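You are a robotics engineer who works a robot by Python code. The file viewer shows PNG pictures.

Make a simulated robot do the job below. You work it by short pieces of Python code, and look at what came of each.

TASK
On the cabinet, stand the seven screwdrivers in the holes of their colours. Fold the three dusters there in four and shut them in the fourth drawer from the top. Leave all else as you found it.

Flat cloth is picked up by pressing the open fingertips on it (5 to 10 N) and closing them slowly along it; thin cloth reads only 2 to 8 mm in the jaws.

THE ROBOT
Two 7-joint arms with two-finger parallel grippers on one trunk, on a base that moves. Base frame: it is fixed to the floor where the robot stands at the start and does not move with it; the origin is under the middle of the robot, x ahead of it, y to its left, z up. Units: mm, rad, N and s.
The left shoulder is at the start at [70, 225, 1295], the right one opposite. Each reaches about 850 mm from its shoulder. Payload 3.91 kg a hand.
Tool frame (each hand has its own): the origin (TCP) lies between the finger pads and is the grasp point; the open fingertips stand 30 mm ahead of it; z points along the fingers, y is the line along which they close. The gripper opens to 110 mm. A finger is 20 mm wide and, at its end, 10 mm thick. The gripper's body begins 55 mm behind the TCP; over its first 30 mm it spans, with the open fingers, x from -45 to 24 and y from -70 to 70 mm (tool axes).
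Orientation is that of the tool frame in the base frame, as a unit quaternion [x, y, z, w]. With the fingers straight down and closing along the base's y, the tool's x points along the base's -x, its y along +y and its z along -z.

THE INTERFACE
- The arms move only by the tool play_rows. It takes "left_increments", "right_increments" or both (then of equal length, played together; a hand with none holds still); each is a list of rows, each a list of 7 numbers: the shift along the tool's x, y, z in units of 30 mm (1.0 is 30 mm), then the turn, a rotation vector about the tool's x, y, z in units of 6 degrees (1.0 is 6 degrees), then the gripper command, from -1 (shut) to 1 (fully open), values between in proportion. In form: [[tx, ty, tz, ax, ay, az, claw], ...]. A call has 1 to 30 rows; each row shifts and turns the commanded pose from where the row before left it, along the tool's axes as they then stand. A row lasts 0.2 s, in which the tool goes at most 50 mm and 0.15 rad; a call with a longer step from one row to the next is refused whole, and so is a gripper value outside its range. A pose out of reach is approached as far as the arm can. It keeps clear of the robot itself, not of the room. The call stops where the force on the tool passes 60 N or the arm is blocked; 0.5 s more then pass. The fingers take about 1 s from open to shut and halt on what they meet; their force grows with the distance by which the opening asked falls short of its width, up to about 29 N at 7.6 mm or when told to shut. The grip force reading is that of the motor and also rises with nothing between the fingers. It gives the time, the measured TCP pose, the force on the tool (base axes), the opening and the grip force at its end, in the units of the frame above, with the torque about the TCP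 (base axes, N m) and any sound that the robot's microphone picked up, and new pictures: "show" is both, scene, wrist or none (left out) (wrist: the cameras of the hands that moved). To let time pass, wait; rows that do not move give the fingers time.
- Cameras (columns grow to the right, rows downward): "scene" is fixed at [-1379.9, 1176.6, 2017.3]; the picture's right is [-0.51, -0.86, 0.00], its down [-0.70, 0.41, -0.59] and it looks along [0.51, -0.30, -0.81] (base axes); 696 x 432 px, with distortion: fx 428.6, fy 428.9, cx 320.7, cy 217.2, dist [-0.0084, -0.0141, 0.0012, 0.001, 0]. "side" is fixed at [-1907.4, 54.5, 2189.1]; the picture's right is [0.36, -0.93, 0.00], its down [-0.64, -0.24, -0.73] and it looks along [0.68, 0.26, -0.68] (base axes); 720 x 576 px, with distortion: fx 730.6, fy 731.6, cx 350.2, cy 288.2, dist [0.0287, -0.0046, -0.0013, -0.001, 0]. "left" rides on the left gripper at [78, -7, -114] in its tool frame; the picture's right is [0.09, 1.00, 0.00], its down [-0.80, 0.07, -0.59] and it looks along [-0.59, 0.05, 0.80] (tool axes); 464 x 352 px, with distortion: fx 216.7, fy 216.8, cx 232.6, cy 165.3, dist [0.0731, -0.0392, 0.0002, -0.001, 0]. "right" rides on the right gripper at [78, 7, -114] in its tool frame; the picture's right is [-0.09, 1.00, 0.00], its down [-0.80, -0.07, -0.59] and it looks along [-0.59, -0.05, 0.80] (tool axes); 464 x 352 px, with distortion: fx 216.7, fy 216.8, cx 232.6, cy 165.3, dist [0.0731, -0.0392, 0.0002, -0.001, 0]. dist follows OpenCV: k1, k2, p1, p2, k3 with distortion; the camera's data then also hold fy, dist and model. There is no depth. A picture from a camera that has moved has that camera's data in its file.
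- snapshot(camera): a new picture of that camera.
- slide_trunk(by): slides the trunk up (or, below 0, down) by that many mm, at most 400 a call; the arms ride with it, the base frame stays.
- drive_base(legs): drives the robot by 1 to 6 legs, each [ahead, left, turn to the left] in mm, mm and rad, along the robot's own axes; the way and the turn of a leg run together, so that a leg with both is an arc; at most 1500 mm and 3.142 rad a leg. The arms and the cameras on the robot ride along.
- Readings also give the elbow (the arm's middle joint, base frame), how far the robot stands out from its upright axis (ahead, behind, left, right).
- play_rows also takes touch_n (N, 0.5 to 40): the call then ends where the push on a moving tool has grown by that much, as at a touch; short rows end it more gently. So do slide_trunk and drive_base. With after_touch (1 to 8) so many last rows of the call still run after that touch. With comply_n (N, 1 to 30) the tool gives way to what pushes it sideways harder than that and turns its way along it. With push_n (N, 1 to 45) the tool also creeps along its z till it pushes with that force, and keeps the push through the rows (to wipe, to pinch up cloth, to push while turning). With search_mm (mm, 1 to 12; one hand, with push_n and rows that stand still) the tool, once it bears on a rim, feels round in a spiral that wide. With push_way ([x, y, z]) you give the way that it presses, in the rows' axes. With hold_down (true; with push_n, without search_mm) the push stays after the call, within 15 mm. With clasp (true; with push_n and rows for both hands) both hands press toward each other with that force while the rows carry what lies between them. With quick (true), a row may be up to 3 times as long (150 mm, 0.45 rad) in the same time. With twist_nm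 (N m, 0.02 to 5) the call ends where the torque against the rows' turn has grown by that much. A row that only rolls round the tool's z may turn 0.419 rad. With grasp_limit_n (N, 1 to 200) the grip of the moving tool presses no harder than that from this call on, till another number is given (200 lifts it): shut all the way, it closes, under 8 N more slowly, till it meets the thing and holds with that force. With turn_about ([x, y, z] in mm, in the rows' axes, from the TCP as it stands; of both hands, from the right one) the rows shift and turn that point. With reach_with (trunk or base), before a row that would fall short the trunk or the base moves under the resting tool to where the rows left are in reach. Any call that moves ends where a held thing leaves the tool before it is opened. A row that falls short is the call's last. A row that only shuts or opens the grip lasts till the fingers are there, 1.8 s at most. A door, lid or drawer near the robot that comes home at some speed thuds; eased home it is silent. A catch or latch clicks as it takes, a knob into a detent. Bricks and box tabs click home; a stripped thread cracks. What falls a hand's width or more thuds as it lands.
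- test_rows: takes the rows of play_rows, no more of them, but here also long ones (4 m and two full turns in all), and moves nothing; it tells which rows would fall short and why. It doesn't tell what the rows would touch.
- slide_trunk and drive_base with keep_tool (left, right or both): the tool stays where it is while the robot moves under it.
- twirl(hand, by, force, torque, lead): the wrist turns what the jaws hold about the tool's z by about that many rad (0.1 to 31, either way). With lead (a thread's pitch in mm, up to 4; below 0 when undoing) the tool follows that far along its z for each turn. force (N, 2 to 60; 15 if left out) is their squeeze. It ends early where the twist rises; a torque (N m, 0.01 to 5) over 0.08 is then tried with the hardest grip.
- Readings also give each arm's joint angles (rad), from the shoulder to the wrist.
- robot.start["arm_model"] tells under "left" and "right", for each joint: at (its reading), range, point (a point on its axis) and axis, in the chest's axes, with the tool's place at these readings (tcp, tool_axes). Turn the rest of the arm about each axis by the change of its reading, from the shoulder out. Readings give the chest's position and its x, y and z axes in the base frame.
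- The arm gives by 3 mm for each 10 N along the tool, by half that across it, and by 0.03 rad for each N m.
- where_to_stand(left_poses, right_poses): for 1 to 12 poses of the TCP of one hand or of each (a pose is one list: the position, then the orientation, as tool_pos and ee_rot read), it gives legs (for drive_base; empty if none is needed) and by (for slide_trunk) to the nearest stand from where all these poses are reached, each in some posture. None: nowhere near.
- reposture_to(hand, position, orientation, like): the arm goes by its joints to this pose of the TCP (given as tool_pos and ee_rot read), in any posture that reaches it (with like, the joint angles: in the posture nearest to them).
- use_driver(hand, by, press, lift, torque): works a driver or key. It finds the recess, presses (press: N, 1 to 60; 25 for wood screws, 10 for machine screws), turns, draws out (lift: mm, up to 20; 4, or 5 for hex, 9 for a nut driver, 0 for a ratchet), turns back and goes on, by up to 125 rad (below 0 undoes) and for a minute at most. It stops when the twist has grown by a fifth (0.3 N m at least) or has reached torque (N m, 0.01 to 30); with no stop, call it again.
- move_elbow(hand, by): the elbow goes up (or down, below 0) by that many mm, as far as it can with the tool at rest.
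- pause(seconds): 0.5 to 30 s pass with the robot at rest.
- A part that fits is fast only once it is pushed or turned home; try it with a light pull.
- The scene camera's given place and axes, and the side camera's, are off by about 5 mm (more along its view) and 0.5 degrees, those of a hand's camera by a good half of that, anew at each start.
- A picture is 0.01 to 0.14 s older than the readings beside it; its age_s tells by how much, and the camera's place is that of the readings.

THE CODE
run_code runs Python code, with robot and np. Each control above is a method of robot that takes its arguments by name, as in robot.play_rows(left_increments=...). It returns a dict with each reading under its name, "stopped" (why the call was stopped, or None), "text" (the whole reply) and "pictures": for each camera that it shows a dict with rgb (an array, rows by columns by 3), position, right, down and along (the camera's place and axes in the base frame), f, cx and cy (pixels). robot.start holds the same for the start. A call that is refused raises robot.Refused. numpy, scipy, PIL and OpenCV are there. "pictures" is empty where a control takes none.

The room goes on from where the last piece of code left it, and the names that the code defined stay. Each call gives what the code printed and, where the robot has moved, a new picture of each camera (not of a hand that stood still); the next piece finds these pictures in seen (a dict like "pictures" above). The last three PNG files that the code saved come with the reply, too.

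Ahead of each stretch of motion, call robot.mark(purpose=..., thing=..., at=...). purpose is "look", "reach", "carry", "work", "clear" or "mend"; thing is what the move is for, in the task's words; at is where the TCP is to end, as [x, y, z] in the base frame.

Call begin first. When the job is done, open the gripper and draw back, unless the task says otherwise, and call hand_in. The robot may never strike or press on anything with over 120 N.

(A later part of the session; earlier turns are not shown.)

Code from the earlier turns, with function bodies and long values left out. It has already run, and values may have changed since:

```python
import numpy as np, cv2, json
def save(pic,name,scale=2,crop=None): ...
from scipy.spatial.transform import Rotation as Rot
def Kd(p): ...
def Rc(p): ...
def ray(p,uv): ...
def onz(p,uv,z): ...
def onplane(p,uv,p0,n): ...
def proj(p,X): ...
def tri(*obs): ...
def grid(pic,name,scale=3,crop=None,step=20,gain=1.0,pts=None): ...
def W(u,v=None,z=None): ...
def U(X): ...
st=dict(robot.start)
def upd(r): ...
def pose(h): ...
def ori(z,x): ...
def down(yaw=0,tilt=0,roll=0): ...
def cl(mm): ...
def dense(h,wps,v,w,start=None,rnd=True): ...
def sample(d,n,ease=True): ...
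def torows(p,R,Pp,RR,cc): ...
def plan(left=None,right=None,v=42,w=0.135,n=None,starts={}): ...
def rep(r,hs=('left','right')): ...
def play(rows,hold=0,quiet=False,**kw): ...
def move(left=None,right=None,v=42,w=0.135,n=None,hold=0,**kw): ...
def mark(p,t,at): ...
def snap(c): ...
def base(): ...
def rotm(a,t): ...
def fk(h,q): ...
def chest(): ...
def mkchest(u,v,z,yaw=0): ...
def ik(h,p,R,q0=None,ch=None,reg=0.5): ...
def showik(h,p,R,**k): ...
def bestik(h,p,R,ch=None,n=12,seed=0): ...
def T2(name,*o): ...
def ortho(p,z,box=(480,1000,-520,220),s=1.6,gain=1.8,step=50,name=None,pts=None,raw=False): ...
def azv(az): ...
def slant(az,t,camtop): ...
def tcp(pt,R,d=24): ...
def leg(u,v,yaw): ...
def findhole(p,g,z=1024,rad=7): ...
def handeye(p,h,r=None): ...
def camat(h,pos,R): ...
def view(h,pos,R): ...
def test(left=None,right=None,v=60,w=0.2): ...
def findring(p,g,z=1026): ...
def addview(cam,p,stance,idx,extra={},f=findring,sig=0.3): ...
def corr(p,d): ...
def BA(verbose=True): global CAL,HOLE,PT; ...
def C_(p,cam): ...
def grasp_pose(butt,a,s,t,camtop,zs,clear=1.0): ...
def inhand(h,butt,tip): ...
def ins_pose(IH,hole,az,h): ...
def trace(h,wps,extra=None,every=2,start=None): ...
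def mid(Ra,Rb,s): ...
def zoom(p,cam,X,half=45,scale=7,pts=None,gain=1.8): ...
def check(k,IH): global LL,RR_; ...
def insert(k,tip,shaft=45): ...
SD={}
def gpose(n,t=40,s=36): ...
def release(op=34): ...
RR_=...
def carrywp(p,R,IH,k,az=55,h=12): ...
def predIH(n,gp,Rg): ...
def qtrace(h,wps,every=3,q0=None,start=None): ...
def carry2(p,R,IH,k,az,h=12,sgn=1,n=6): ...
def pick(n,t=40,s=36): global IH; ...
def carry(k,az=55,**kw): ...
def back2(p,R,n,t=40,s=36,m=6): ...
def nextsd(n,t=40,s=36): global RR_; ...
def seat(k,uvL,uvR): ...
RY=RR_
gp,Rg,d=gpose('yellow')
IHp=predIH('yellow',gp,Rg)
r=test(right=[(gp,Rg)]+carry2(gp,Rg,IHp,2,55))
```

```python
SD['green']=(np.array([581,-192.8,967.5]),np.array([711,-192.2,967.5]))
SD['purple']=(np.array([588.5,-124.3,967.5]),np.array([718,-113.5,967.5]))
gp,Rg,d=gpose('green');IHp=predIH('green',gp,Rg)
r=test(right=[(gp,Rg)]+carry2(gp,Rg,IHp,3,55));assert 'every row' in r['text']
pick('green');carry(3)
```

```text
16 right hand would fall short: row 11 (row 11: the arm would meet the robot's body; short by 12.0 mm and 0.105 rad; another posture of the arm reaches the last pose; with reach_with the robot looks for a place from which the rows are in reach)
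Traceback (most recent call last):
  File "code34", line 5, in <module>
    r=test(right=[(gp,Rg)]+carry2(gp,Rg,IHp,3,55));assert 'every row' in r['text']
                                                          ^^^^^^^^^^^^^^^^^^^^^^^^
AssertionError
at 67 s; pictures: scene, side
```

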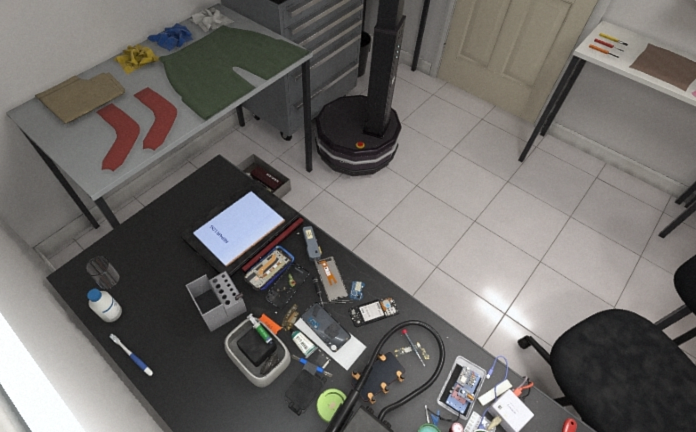

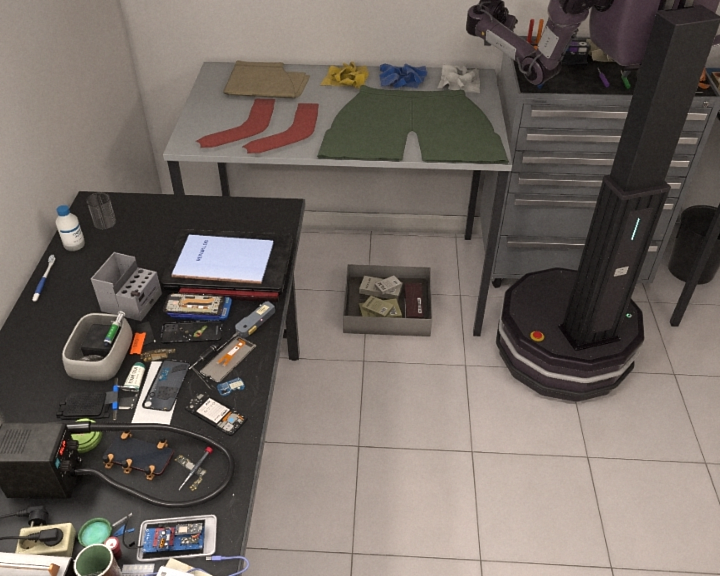

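```python
def carry2(p,R,IH,k,az,h=12,sgn=1,n=6,bump=12):
    ip,iR=ins_pose(IH,HOLE[k],az,h)
    z0=U(R.apply([0,0,1]));z1=U(iR.apply([0,0,1]))
    a0,a1=[np.degrees(np.arctan2(z[1],z[0])) for z in(z0,z1)];t0,t1=[np.degrees(np.arccos(-z[2])) for z in(z0,z1)]
    out=[(p+[0,0,40],R,None)];p0=U(p)+[0,0,40];p1=U(ip)+[0,0,6]
    for s in np.arange(1,n+1)/n:
        Rs=slant(a0+(a1-a0)*s,t0+(t1-t0)*s+bump*np.sin(np.pi*s),True)*Rot.from_rotvec([0,0,sgn*np.pi*s])
        q=p0+(p1-p0)*np.array([s**1.3,s**1.3,np.sin(s*np.pi/2)])+[0,0,10*np.sin(np.pi*s)]
        out.append((W(q),Rs,None))
    out[-1]=(out[-1][0],iR,None)
    return out+[(ip,iR,None)]
def test(left=None,right=None,v=42,w=0.135):
    rows=plan(left,right,v=v,w=w)
    n=len(next(iter(rows.values())))
    if n>30: rows=plan(left,right,v=v*n/28,w=w*n/28)
    r=robot.test_rows(**rows);print(len(next(iter(rows.values()))),r['text']);return r
trace('right',carry2(gp,Rg,IHp,3,55),IHp,start=(gp,Rg),every=3)
r=test(right=[(gp,Rg)]+carry2(gp,Rg,IHp,3,55));assert 'every row' in r['text']
pick('green');carry(3)
```

```text
0 tcp [ 598. -193. 1010.] low [ 609. -173.  981.] umax 625 vmax -123 obj [[581.0, -193.0, 988.0], [711.0, -192.0, 988.0]]
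3 tcp [ 611. -178. 1058.] low [ 622. -191. 1025.] umax 642 vmax -103 obj [[596.0, -169.0, 1035.0], [724.0, -190.0, 1042.0]]
6 tcp [ 631. -154. 1088.] low [ 642. -157. 1052.] umax 665 vmax -84 obj [[619.0, -136.0, 1070.0], [742.0, -179.0, 1068.0]]
9 tcp [ 655. -126. 1114.] low [ 665. -117. 1079.] umax 691 vmax -73 obj [[646.0, -101.0, 1104.0], [761.0, -156.0, 1078.0]]
12 tcp [ 682.  -94. 1134.] low [ 697.  -93. 1100.] umax 719 vmax -68 obj [[675.0, -67.0, 1135.0], [777.0, -121.0, 1075.0]]
15 tcp [ 711.  -60. 1149.] low [ 719.  -50. 1114.] umax 747 vmax -33 obj [[708.0, -34.0, 1158.0], [788.0, -75.0, 1064.0]]
18 tcp [ 742.  -24. 1156.] low [ 742.   -6. 1123.] umax 775 vmax 8 obj [[746.0, -1.0, 1172.0], [792.0, -22.0, 1052.0]]
21 tcp [ 775.   15. 1155.] low [ 769.   39. 1128.] umax 823 vmax 50 obj [[787.0, 34.0, 1172.0], [792.0, 31.0, 1042.0]]
22 tcp [ 779.   19. 1149.] low [ 805.   21. 1122.] umax 829 vmax 55 obj [[792.0, 38.0, 1166.0], [792.0, 38.0, 1036.0]]
24 every row is in reach
t=69.2 stop=None
 right: U=[ 598.6 -192.5  989.8] z=[0.64, 0.01, -0.77] x=[0.77, 0.0, 0.64] F=[-1.2 -0.5  0.1] open=12.9 grip=28.8 q=[-0.04, 0.98, -1.18, 2.12, 0.93, -1.06, -2.3] elb=[ 412. -500. 1262.] 
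  right joints allow a turn about the tool's z of: [4.363, -2.793]
in hand [-27.8   0.3   5.9] [72.1  0.5 89.1]
23 every row is in reach
t=74.4 stop=None
 right: U=[ 777.2   20.6 1148.9] z=[0.44, 0.63, -0.64] x=[-0.36, -0.53, -0.77] F=[ 1.4  1.2 -1.8] open=12.9 grip=28.9 q=[0.34, 0.39, -0.27, 1.77, -0.93, -0.74, 0.83] elb=[ 470. -340. 1187.] 
  right joints allow a turn about the tool's z of: [1.745, -4.538]
tip [ 790.4   39.  1036.5] hole [ 791.8   37.6 1024.1] uvL [[128.191486969163, 118.65673772870197], [124.73865362158236, 148.88335885501348], [116.70919953507077, 212.8254076523889], [129.2382580379175, 110.41763536997021]] uvR [[225.7198056432959, 8.688577583894642], [229.2981943438362, 64.7179643812868], [236.54332134289768, 178.82095524068257], [222.26822241765478, -7.562478586205117]]
at 74 s; pictures: scene, right, side, a.png
```

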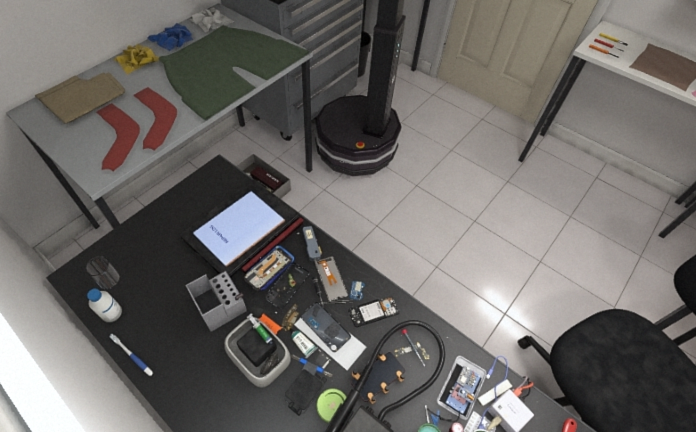

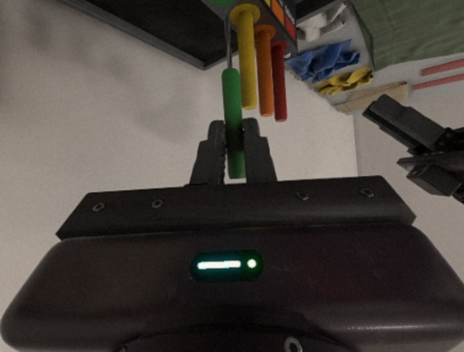

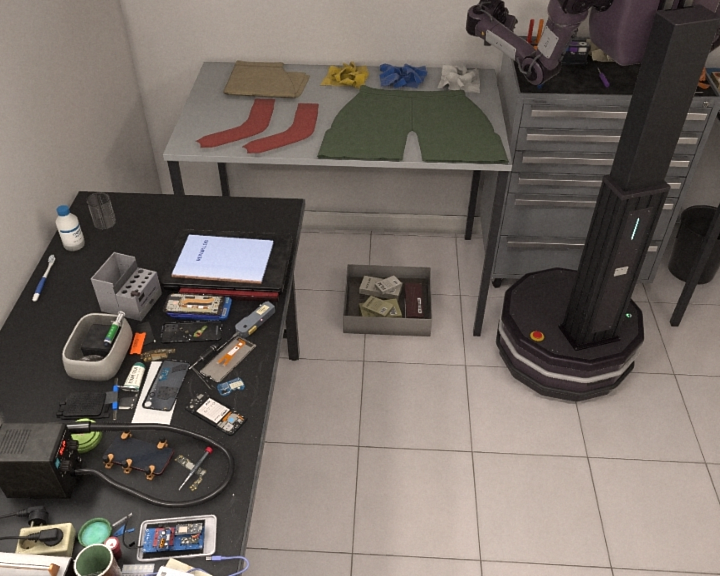

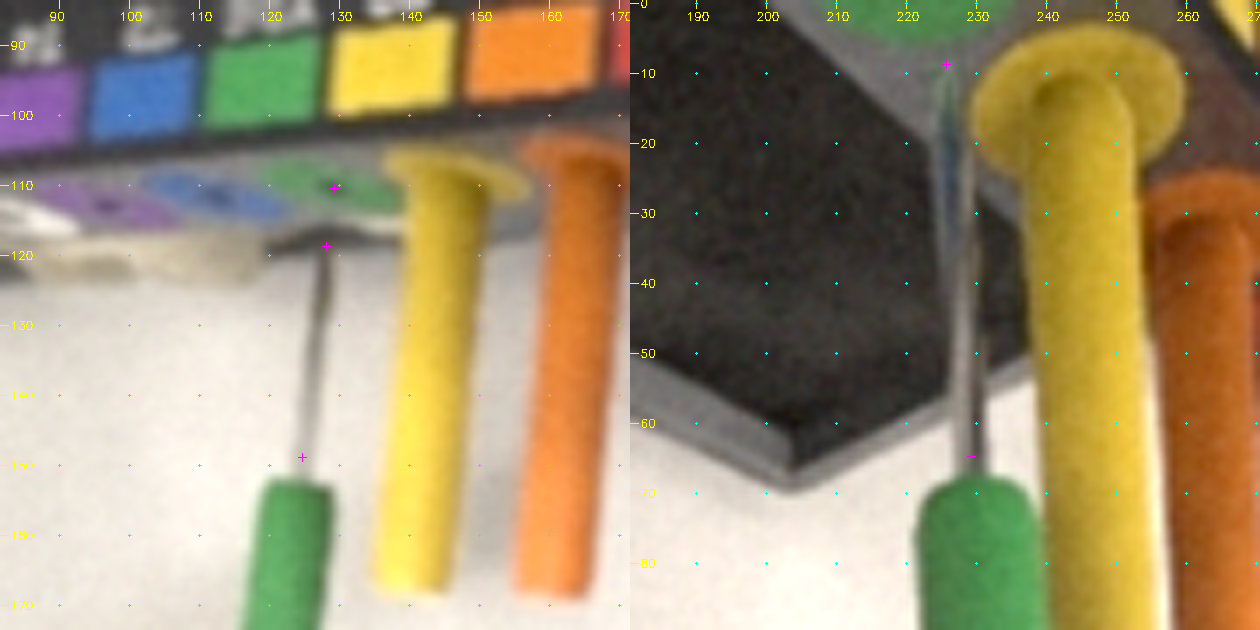

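```python
SD['blue']=(SD['blue'][0]+[0.5,-1.5,0],SD['blue'][1]+[0.5,-1.5,0])
seat(3,(128.3,118.7),(225.6,9))
p,R=pose('right');wp,gp,Rg=back2(p,R,'blue');trace('right',wp,every=3)
IHp=predIH('blue',gp,Rg);test(right=wp+[(gp,Rg)])
```

```text
tip [ 790.6   39.  1036.6] [0. 0.]
corr [  1.2  -1.4 -12.5]
t=78.0 stop=None
 right: U=[ 778.8   19.4 1089.4] z=[0.44, 0.63, -0.64] x=[-0.36, -0.53, -0.77] F=[ 1.  -0.7 -0.9] open=12.9 grip=29.3 q=[0.26, 0.4, -0.33, 1.68, -0.72, -0.65, 0.65] elb=[ 453. -350. 1180.] 
  right joints allow a turn about the tool's z of: [1.745, -4.887]
depth 46.95936515017024
0 tcp [ 770.    6. 1103.] low [ 763.   31. 1076.] umax 819 vmax 42
3 tcp [ 724.   16. 1115.] low [ 722.   33. 1083.] umax 759 vmax 51
6 tcp [ 682.   40. 1111.] low [ 685.   47. 1075.] umax 717 vmax 74
9 tcp [ 642.   63. 1102.] low [ 650.   58. 1065.] umax 678 vmax 102
12 tcp [ 605.   84. 1086.] low [ 609.   86. 1049.] umax 642 vmax 152
15 tcp [ 573.  102. 1065.] low [ 577.   92. 1030.] umax 609 vmax 191
18 tcp [ 549.  116. 1040.] low [ 553.   95. 1010.] umax 582 vmax 214
19 tcp [ 546.  118. 1036.] low [ 564.  132. 1007.] umax 578 vmax 218
22 every row is in reach
at 78 s; pictures: scene, right, side
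```

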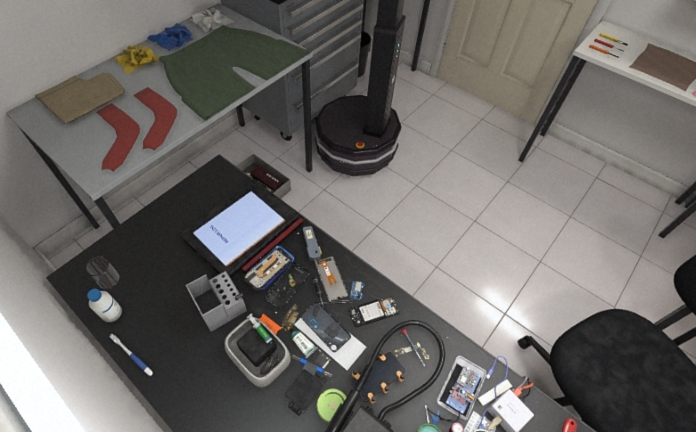

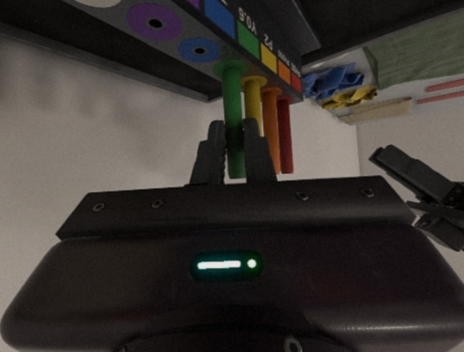

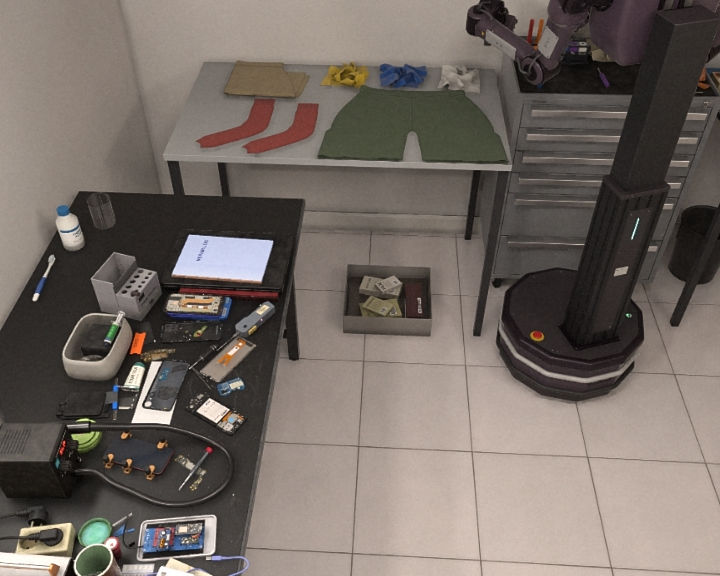

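```python
def armpts(h,q=None):
    c,C=chest();a,b,jp,_=fk(h,st[h+'_joint angles'] if q is None else q);jp=np.vstack([jp,a-b[:,2]*60])@C.T+c
    return np.vstack([np.linspace(jp[i],jp[i+1],12) for i in range(2,7)])
from scipy.spatial.distance import cdist
Lp_=armpts('left');print(U(Lp_[::12]).round())
for t in(40,30,25):
    gp,Rg,d=gpose('blue',t)
    for back in(60,0):
        q,e,mg,jp=ik('right',gp-Rg.apply([0,0,back]),Rg,q0=np.array([.65,0,-1.53,1.29,0,-1.8,-1.0]));print(t,back,np.round(q,2).tolist(),round(e,1),U(jp[5]).round(),cdist(Lp_,armpts('right',q)).min())
```

```text
[[ 211.  152. 1360.]
 [ 303.  173. 1171.]
 [ 518.  358. 1214.]
 [ 574.  311. 1233.]
 [ 610.  292. 1196.]]
40 60 [0.62, -0.01, -1.45, 1.46, -0.0, -1.92, -1.11] 0.0 [ 432.  163. 1182.] 92.38370179567299
40 0 [0.61, 0.03, -1.44, 1.35, -0.02, -1.77, -1.09] 0.0 [ 468.  149. 1136.] 135.8991571251658
30 60 [0.52, 0.03, -1.24, 1.54, 0.0, -1.87, -1.26] 0.0 [ 470.  148. 1208.] 129.5117520630049
30 0 [0.51, 0.06, -1.23, 1.42, -0.05, -1.71, -1.22] 0.0 [ 498.  137. 1156.] 158.0795401782427
25 60 [0.46, 0.03, -1.14, 1.57, 0.0, -1.85, -1.35] 0.0 [ 490.  140. 1219.] 149.75001205286264
25 0 [0.45, 0.05, -1.12, 1.44, -0.07, -1.69, -1.29] 0.0 [ 514.  131. 1164.] 171.49997054662495
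at 78 s; pictures: none, as the robot has not moved
```

```python
nextsd('blue',t=30)
```

```text
21 every row is in reach
t=84.4 stop=None
 right: U=[ 557.9  112.6 1043.9] z=[0.47, -0.19, -0.86] x=[0.8, -0.32, 0.5] F=[-0.3 -0.4  0.1] open=39.9 grip=0.2 q=[0.44, -0.02, -1.08, 1.53, -0.46, -1.89, -0.94] elb=[ 449. -206. 1177.] 
  right joints allow a turn about the tool's z of: [0.349, -1.047]
at 84 s; pictures: scene, right, side, a.png
```

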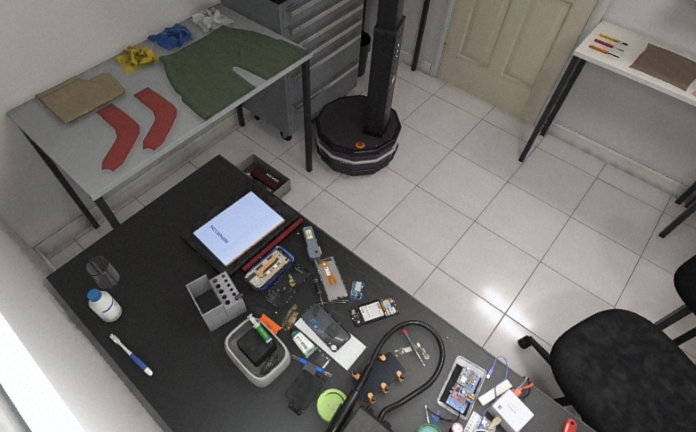

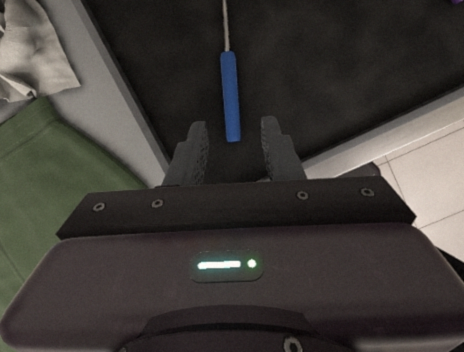

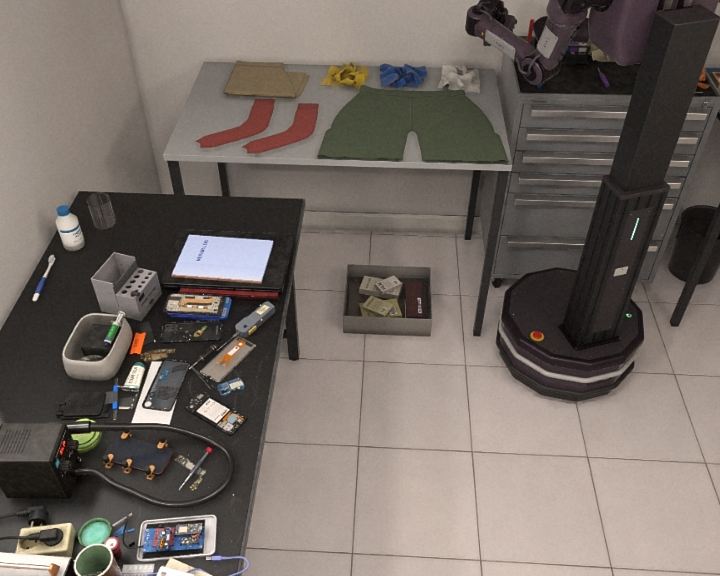

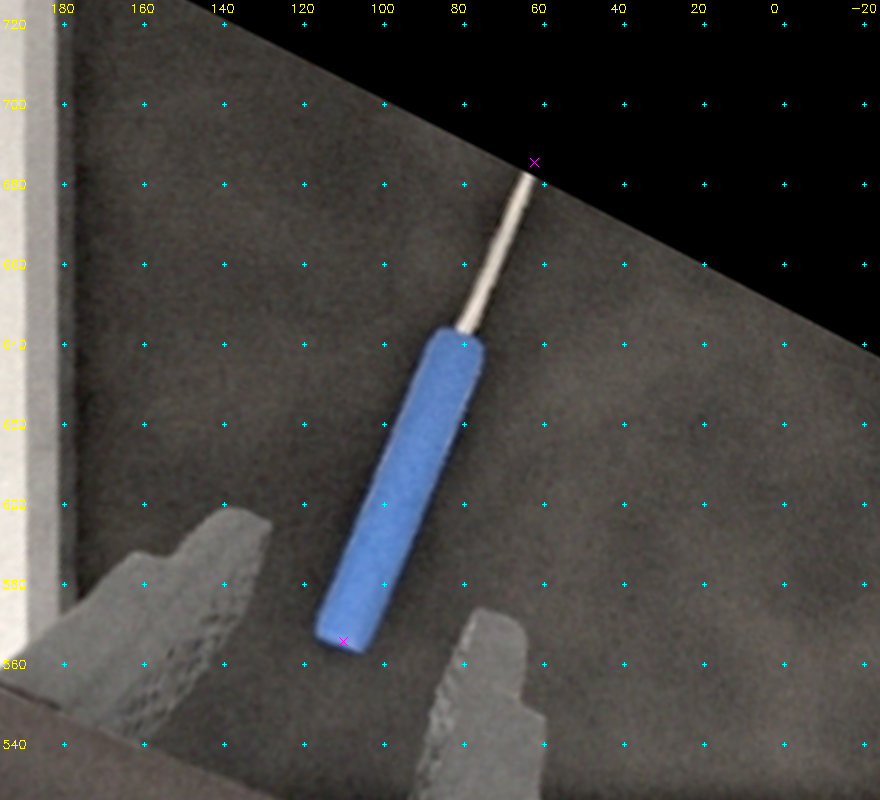

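```python
SD['blue']=(np.array([565,110.7,967.5]),np.array([685.7,63,967.5]))
def carry2(p,R,IH,k,az,h=12,sgn=1,n=6,bump=12,eu=1.3,ev=1.3,vb=0):
    ip,iR=ins_pose(IH,HOLE[k],az,h)
    z0=U(R.apply([0,0,1]));z1=U(iR.apply([0,0,1]))
    a0,a1=[np.degrees(np.arctan2(z[1],z[0])) for z in(z0,z1)];t0,t1=[np.degrees(np.arccos(-z[2])) for z in(z0,z1)]
    out=[(p+[0,0,40],R,None)];p0=U(p)+[0,0,40];p1=U(ip)+[0,0,6]
    for s in np.arange(1,n+1)/n:
        Rs=slant(a0+(a1-a0)*s,t0+(t1-t0)*s+bump*np.sin(np.pi*s),True)*Rot.from_rotvec([0,0,sgn*np.pi*s])
        q=p0+(p1-p0)*np.array([s**eu,s**ev,np.sin(s*np.pi/2)])+np.array([0,vb,10])*np.sin(np.pi*s)
        out.append((W(q),Rs,None))
    out[-1]=(out[-1][0],iR,None)
    return out+[(ip,iR,None)]
gp,Rg,d=gpose('blue',30);IHp=predIH('blue',gp,Rg);kw=dict(eu=1.3,ev=1,vb=-20,bump=10)
wp=carry2(gp,Rg,IHp,4,50,**kw);trace('right',wp,IHp,start=(gp,Rg));r=test(right=[(gp,Rg)]+wp)
```

```text
0 tcp [ 585.  103. 1012.] low [599. 119. 981.] umax 628 vmax 198 obj [[565.0, 111.0, 988.0], [686.0, 63.0, 988.0]]
2 tcp [ 595.   88. 1049.] low [ 595.   71. 1016.] umax 627 vmax 182 obj [[578.0, 101.0, 1024.0], [693.0, 40.0, 1032.0]]
4 tcp [ 608.   70. 1072.] low [ 611.   58. 1036.] umax 643 vmax 159 obj [[597.0, 89.0, 1047.0], [700.0, 11.0, 1059.0]]
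6 tcp [ 624.   53. 1092.] low [ 631.   49. 1055.] umax 661 vmax 131 obj [[619.0, 78.0, 1071.0], [712.0, -12.0, 1075.0]]
8 tcp [ 642.   39. 1109.] low [ 651.   43. 1073.] umax 680 vmax 102 obj [[640.0, 68.0, 1095.0], [726.0, -28.0, 1081.0]]
10 tcp [ 661.   26. 1124.] low [ 672.   38. 1091.] umax 699 vmax 69 obj [[662.0, 58.0, 1118.0], [741.0, -38.0, 1082.0]]
12 tcp [ 682.   16. 1135.] low [ 695.   17. 1100.] umax 719 vmax 47 obj [[684.0, 48.0, 1137.0], [756.0, -39.0, 1074.0]]
14 tcp [ 703.    7. 1144.] low [ 714.   16. 1109.] umax 740 vmax 44 obj [[707.0, 38.0, 1154.0], [769.0, -34.0, 1066.0]]
16 tcp [ 725.   -0. 1149.] low [ 732.   16. 1116.] umax 760 vmax 38 obj [[731.0, 27.0, 1165.0], [779.0, -23.0, 1055.0]]
18 tcp [ 748.   -7. 1151.] low [ 655. -109. 1114.] umax 783 vmax 29 obj [[758.0, 17.0, 1171.0], [786.0, -11.0, 1047.0]]
20 tcp [ 771.  -12. 1150.] low [ 668. -104. 1113.] umax 806 vmax 24 obj [[786.0, 8.0, 1172.0], [790.0, 3.0, 1042.0]]
21 tcp [ 775.  -13. 1144.] low [ 704. -132. 1107.] umax 812 vmax 24 obj [[791.0, 6.0, 1166.0], [791.0, 6.0, 1036.0]]
24 every row is in reach
at 84 s; pictures: scene, side
```

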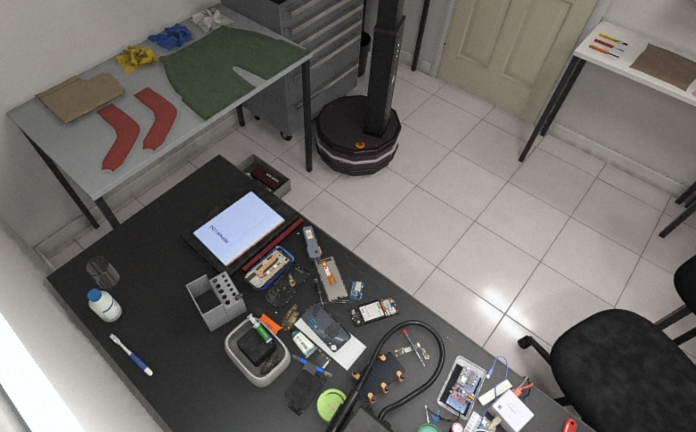

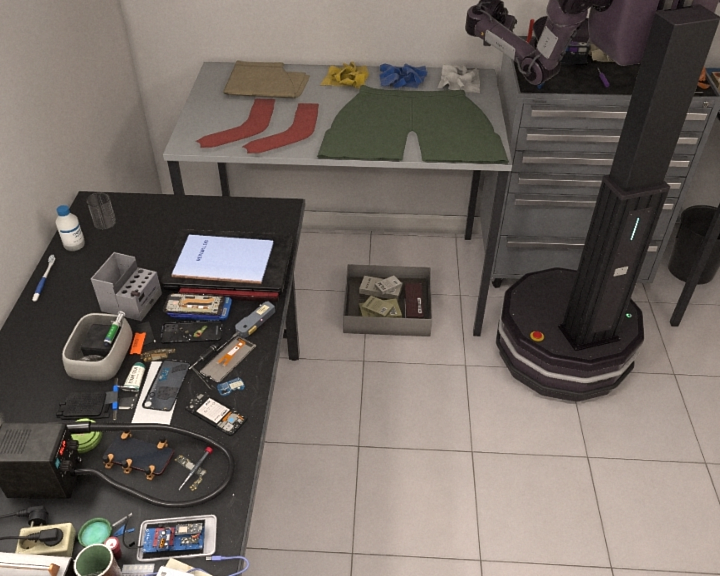

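```python
pick('blue',30);carry(4,50,**kw)
```

```text
t=86.3 stop=None
 right: U=[585.2 102.1 991.5] z=[0.47, -0.18, -0.87] x=[0.81, -0.32, 0.5] F=[-0.1 -0.7  0.8] open=12.9 grip=29.2 q=[0.48, 0.04, -1.12, 1.4, -0.47, -1.72, -0.91] elb=[ 465. -219. 1182.] 
  right joints allow a turn about the tool's z of: [0.698, -2.793]
in hand [-31.   -0.6   9.8] [81.3 -0.4 74.8]
22 every row is in reach
t=91.7 stop=None
 right: U=[ 776.   -13.9 1143.4] z=[0.56, 0.66, -0.5] x=[-0.32, -0.38, -0.87] F=[ 0.6 -0.5 -2.2] open=12.9 grip=28.2 q=[0.5, 0.93, -0.86, 1.91, -0.3, -0.45, 1.1] elb=[ 505. -458. 1284.] 
  right joints allow a turn about the tool's z of: [2.793, -4.538]
tip [ 791.5    4.6 1035.6] hole [ 790.5    5.7 1024.1] uvL [[111.66514864766748, 119.69447062736484], [108.26152373086236, 148.62565240366357], [100.44456923734688, 209.43931477616576], [112.44830521507733, 111.75443804059869]] uvR [[223.65268606641547, -7.860968057887902], [228.363488267055, 59.52404803350579], [236.63956148625434, 178.72570656855405], [224.6135252873865, -26.690560199350756]]
at 92 s; pictures: scene, right, side, a.png
```

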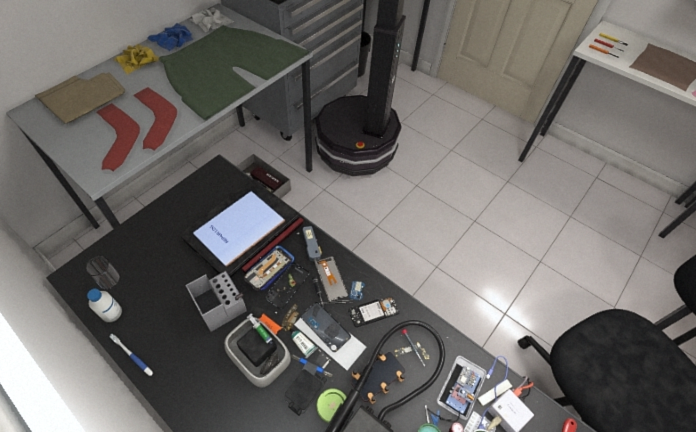

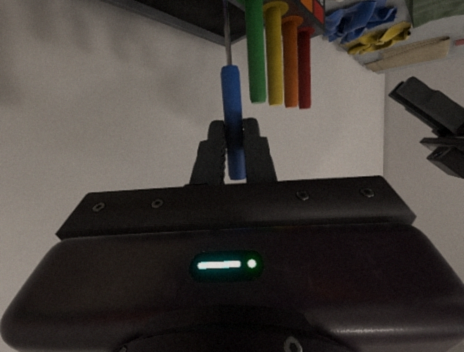

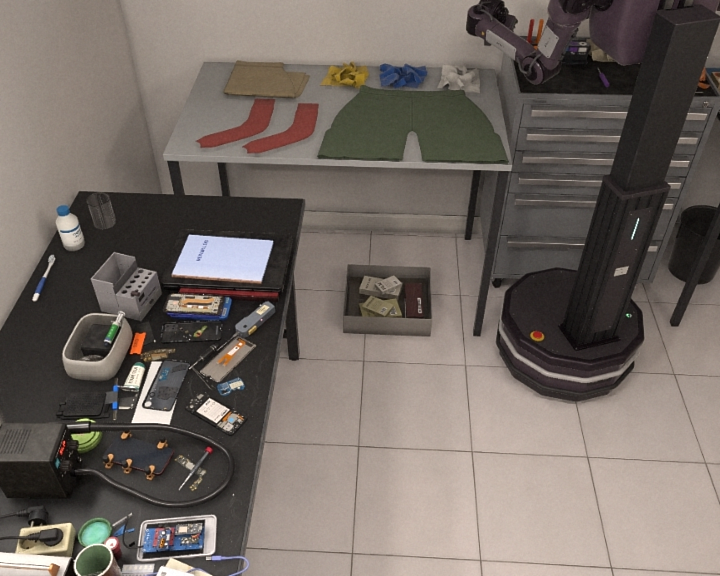

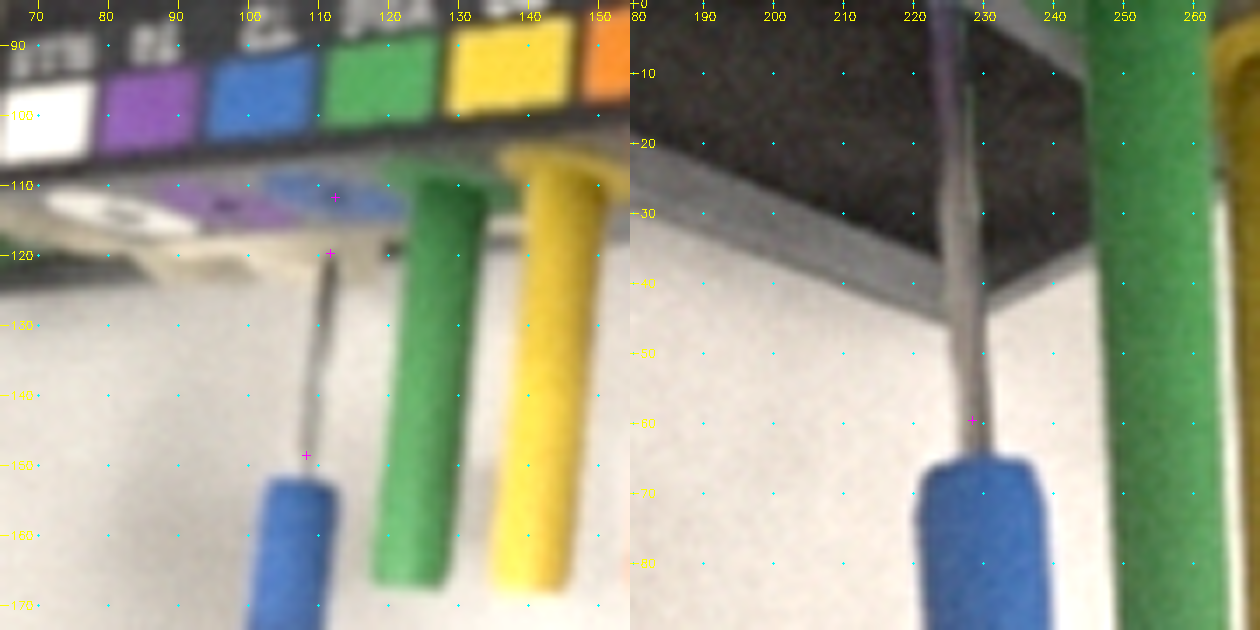

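```python
seat(4,(111.8,120),(224.3,-7));nextsd('purple')
```

```text
tip [ 791.4    5.  1036.1] [0. 0.]
corr [ -0.9   0.7 -12. ]
t=95.7 stop=None
 right: U=[ 775.2  -12.  1084.8] z=[0.56, 0.66, -0.5] x=[-0.32, -0.38, -0.86] F=[ 2.3 -1.7 -1.4] open=12.9 grip=29.0 q=[0.46, 0.87, -0.95, 1.78, -0.16, -0.38, 0.99] elb=[ 499. -446. 1265.] 
  right joints allow a turn about the tool's z of: [2.967, -4.712]
depth 46.62192482722321
24 every row is in reach
t=102.1 stop=None
 right: U=[ 567.1 -125.3 1035.3] z=[0.64, 0.06, -0.76] x=[0.76, 0.06, 0.65] F=[0.6 0.1 0.7] open=39.9 grip=0.1 q=[1.15, 0.68, -2.49, 2.21, 1.28, -1.49, -1.95] elb=[ 590. -371. 1332.] 
  right joints allow a turn about the tool's z of: [5.061, -2.967]
at 102 s; pictures: scene, right, side, a.png
```

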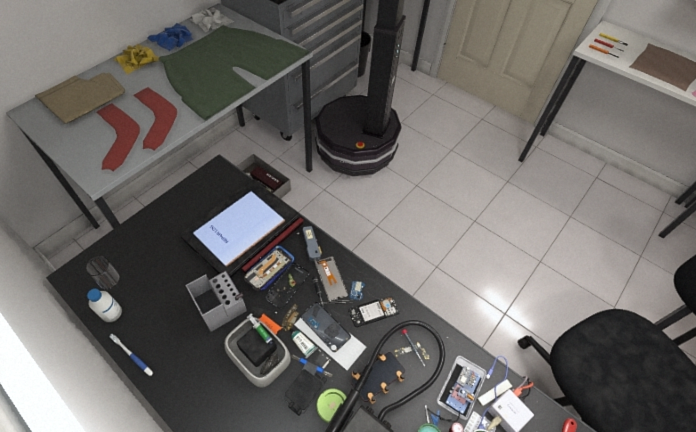

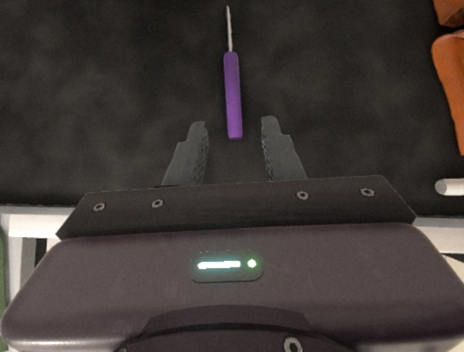

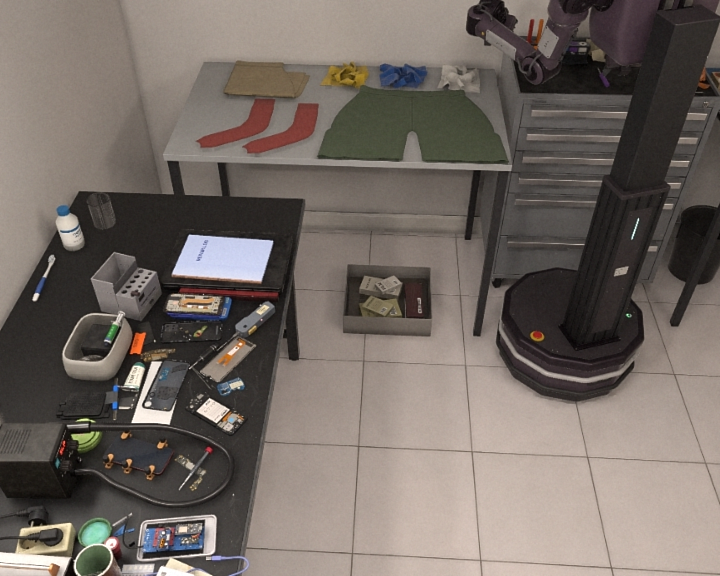

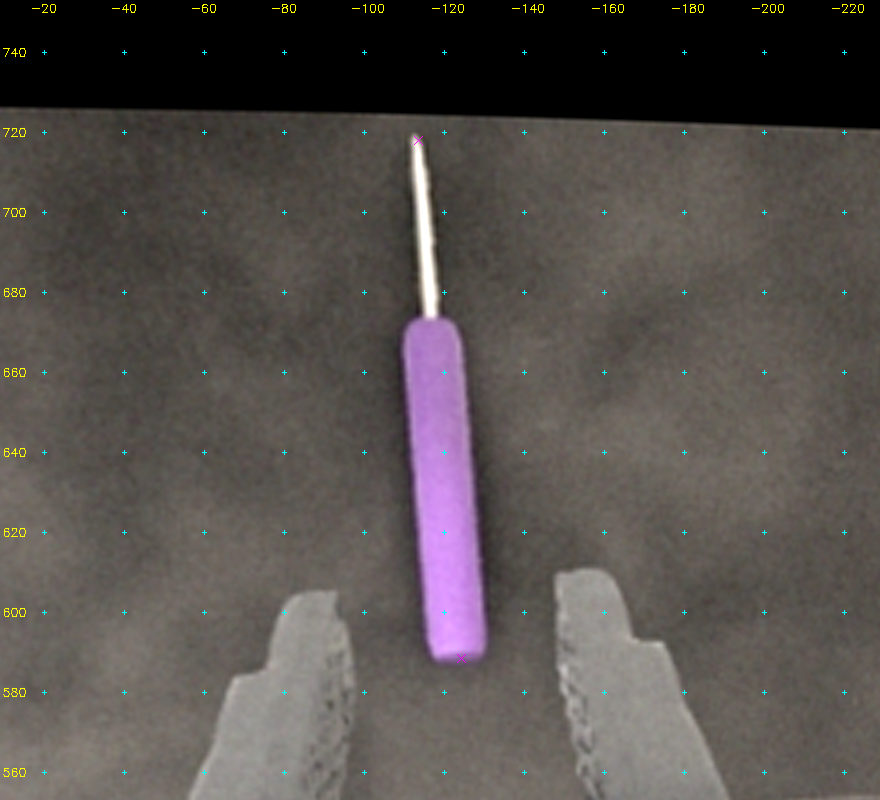

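```python
SD['purple']=(np.array([589,-123.5,967.5]),np.array([719,-113,967.5]))
gp,Rg,d=gpose('purple');IHp=predIH('purple',gp,Rg)
wp=carry2(gp,Rg,IHp,5,55);trace('right',wp,IHp,start=(gp,Rg),every=3)
r=test(right=[(gp,Rg)]+wp);assert 'every row' in r['text']
pick('purple');carry(5)
```

```text
0 tcp [ 606. -122. 1011.] low [ 616. -101.  981.] umax 634 vmax -54 obj [[589.0, -124.0, 988.0], [719.0, -113.0, 988.0]]
3 tcp [ 618. -117. 1058.] low [ 630. -129. 1025.] umax 648 vmax -46 obj [[603.0, -109.0, 1035.0], [733.0, -122.0, 1042.0]]
6 tcp [ 637. -108. 1088.] low [ 648. -110. 1052.] umax 670 vmax -41 obj [[624.0, -90.0, 1070.0], [749.0, -127.0, 1068.0]]
9 tcp [ 660.  -98. 1114.] low [ 669.  -89. 1079.] umax 695 vmax -47 obj [[649.0, -73.0, 1104.0], [767.0, -124.0, 1078.0]]
12 tcp [ 685.  -86. 1135.] low [ 700.  -85. 1100.] umax 722 vmax -61 obj [[677.0, -59.0, 1135.0], [781.0, -109.0, 1075.0]]
15 tcp [ 712.  -74. 1149.] low [ 720.  -63. 1114.] umax 749 vmax -46 obj [[709.0, -47.0, 1159.0], [790.0, -86.0, 1064.0]]
18 tcp [ 741.  -61. 1156.] low [ 741.  -42. 1124.] umax 775 vmax -28 obj [[745.0, -37.0, 1172.0], [792.0, -58.0, 1052.0]]
21 tcp [ 773.  -46. 1156.] low [ 766.  -22. 1128.] umax 821 vmax -11 obj [[785.0, -27.0, 1173.0], [790.0, -30.0, 1042.0]]
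22 tcp [ 776.  -45. 1150.] low [ 802.  -43. 1123.] umax 826 vmax -9 obj [[789.0, -26.0, 1167.0], [789.0, -26.0, 1036.0]]
24 every row is in reach
t=105.3 stop=None
 right: U=[ 605.9 -122.7  990.3] z=[0.64, 0.05, -0.77] x=[0.77, 0.06, 0.64] F=[-0.3  0.8  1.5] open=12.9 grip=29.3 q=[0.54, 0.9, -1.71, 2.05, 0.8, -1.25, -2.0] elb=[ 501. -449. 1269.] 
  right joints allow a turn about the tool's z of: [5.236, -3.491]
in hand [-27.6  -0.6   6.8] [72.9 -0.5 90. ]
23 every row is in reach
t=111.0 stop=None
 right: U=[ 776.1  -45.1 1149.4] z=[0.45, 0.63, -0.64] x=[-0.36, -0.52, -0.77] F=[ 0.3 -1.1 -1. ] open=12.9 grip=28.7 q=[0.67, 1.03, -0.9, 1.9, -0.61, -0.36, 1.27] elb=[ 520. -470. 1320.] 
  right joints allow a turn about the tool's z of: [2.618, -4.538]
tip [ 789.7  -26.8 1035.9] hole [ 789.3  -26.2 1024.1] uvL [[96.01507293764479, 120.73880634297738], [92.45841022120985, 148.77936496388685], [84.31660472263701, 208.21491834544258], [96.88908471618282, 113.03252472456472]] uvR [[225.7945331496619, 7.4355326206199095], [229.3032066285898, 63.45981124126294], [236.42568675301717, 177.88913962368002], [225.87971765393138, -7.622350508198565]]
at 111 s; pictures: scene, right, side, a.png
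```

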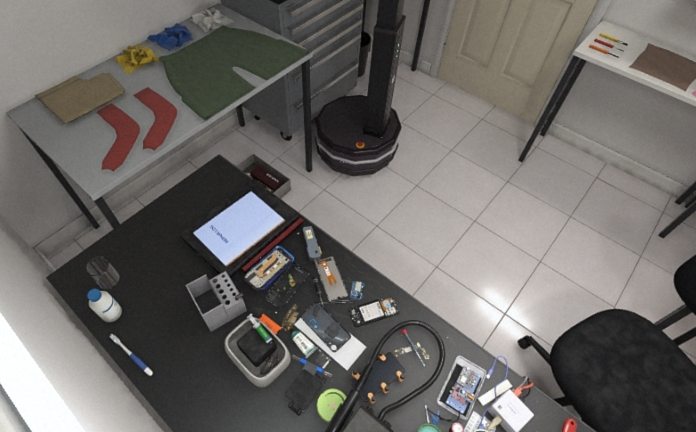

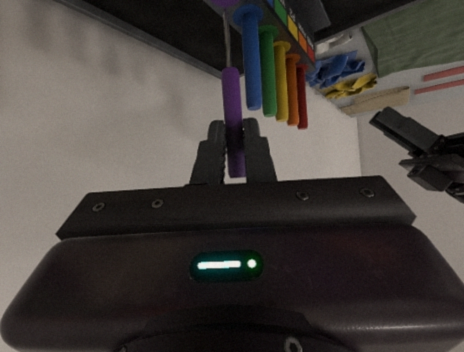

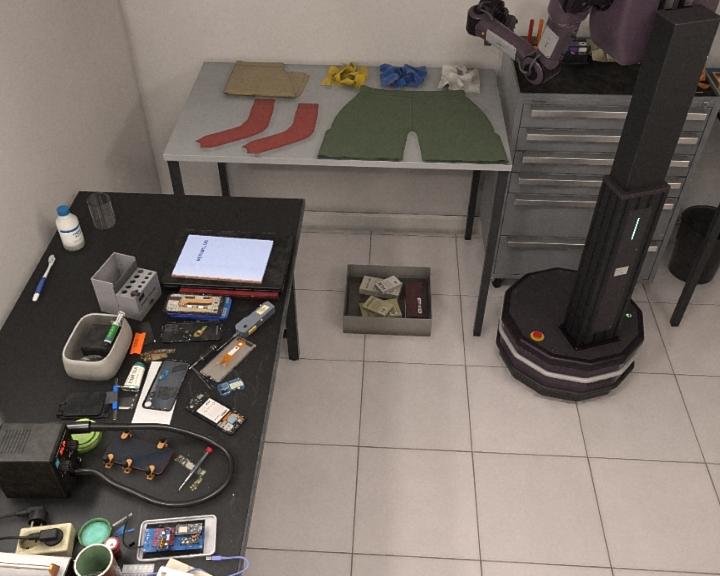

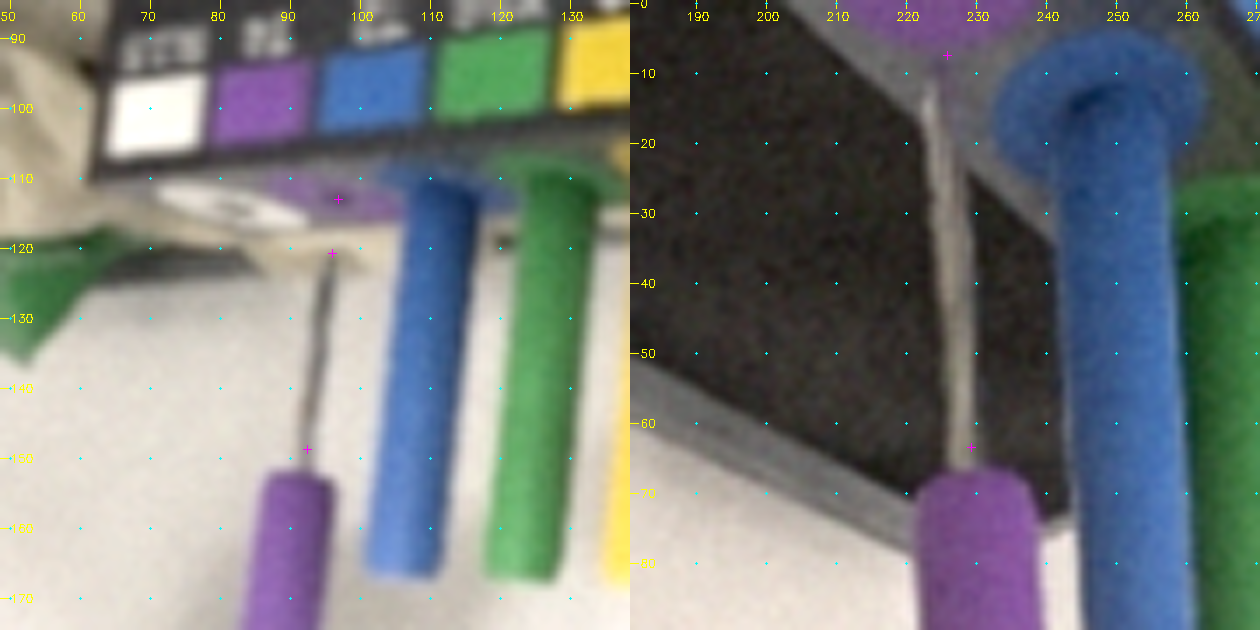

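```python
seat(5,(95.9,120.8),(224.8,8))
q=C_(RY,'right');print(U(onz(q,(292.5,129.5),967.5)),U(onz(q,(440,110),967.5)))
ortho(q,967.5,(490,640,-470,-260),4,step=20,name='a.png',pts=SD['white'])
SD['white']=(np.array([547.5,-306,967.5]),np.array([553,-436,967.5]))
gp,Rg,d=gpose('white',20,40);p,R=pose('right')
wpw=[(p-R.apply([0,0,40]),R,None),(W(650,-210,1105),mid(R,Rg,.55),cl(30)),(gp+[0,0,62]+W(4,10,0),Rg,cl(30))]
trace('right',wpw);IHp=predIH('white',gp,Rg)
test(right=wpw+[(gp,Rg)])
```

```text
tip [ 790.2  -27.3 1036.1] [0.3 0.3]
corr [ -0.9   1.1 -11.9]
t=114.4 stop=None
 right: U=[ 775.4  -44.3 1090.5] z=[0.45, 0.63, -0.64] x=[-0.36, -0.52, -0.77] F=[ 1.2  0.1 -0.2] open=12.9 grip=28.9 q=[0.58, 0.97, -0.95, 1.8, -0.46, -0.34, 1.13] elb=[ 513. -462. 1299.] 
  right joints allow a turn about the tool's z of: [2.793, -4.538]
depth 46.96654668357087
[ 547.8 -305.8  967.5] [ 554.  -436.3  967.5]
0 tcp [ 767.  -56. 1103.] low [ 760.  -31. 1076.] umax 816 vmax -21
2 tcp [ 731. -104. 1113.] low [ 722.  -84. 1083.] umax 787 vmax -68
4 tcp [ 696. -150. 1110.] low [ 682. -138. 1077.] umax 759 vmax -107
6 tcp [ 660. -197. 1106.] low [ 644. -194. 1072.] umax 728 vmax -148
8 tcp [ 622. -244. 1090.] low [ 603. -250. 1058.] umax 692 vmax -190
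10 tcp [ 582. -291. 1070.] low [ 564. -286. 1038.] umax 652 vmax -210
12 tcp [ 553. -327. 1054.] low [ 573. -327. 1023.] umax 623 vmax -218
14 every row is in reach
at 114 s; pictures: scene, right, side, a.png
```

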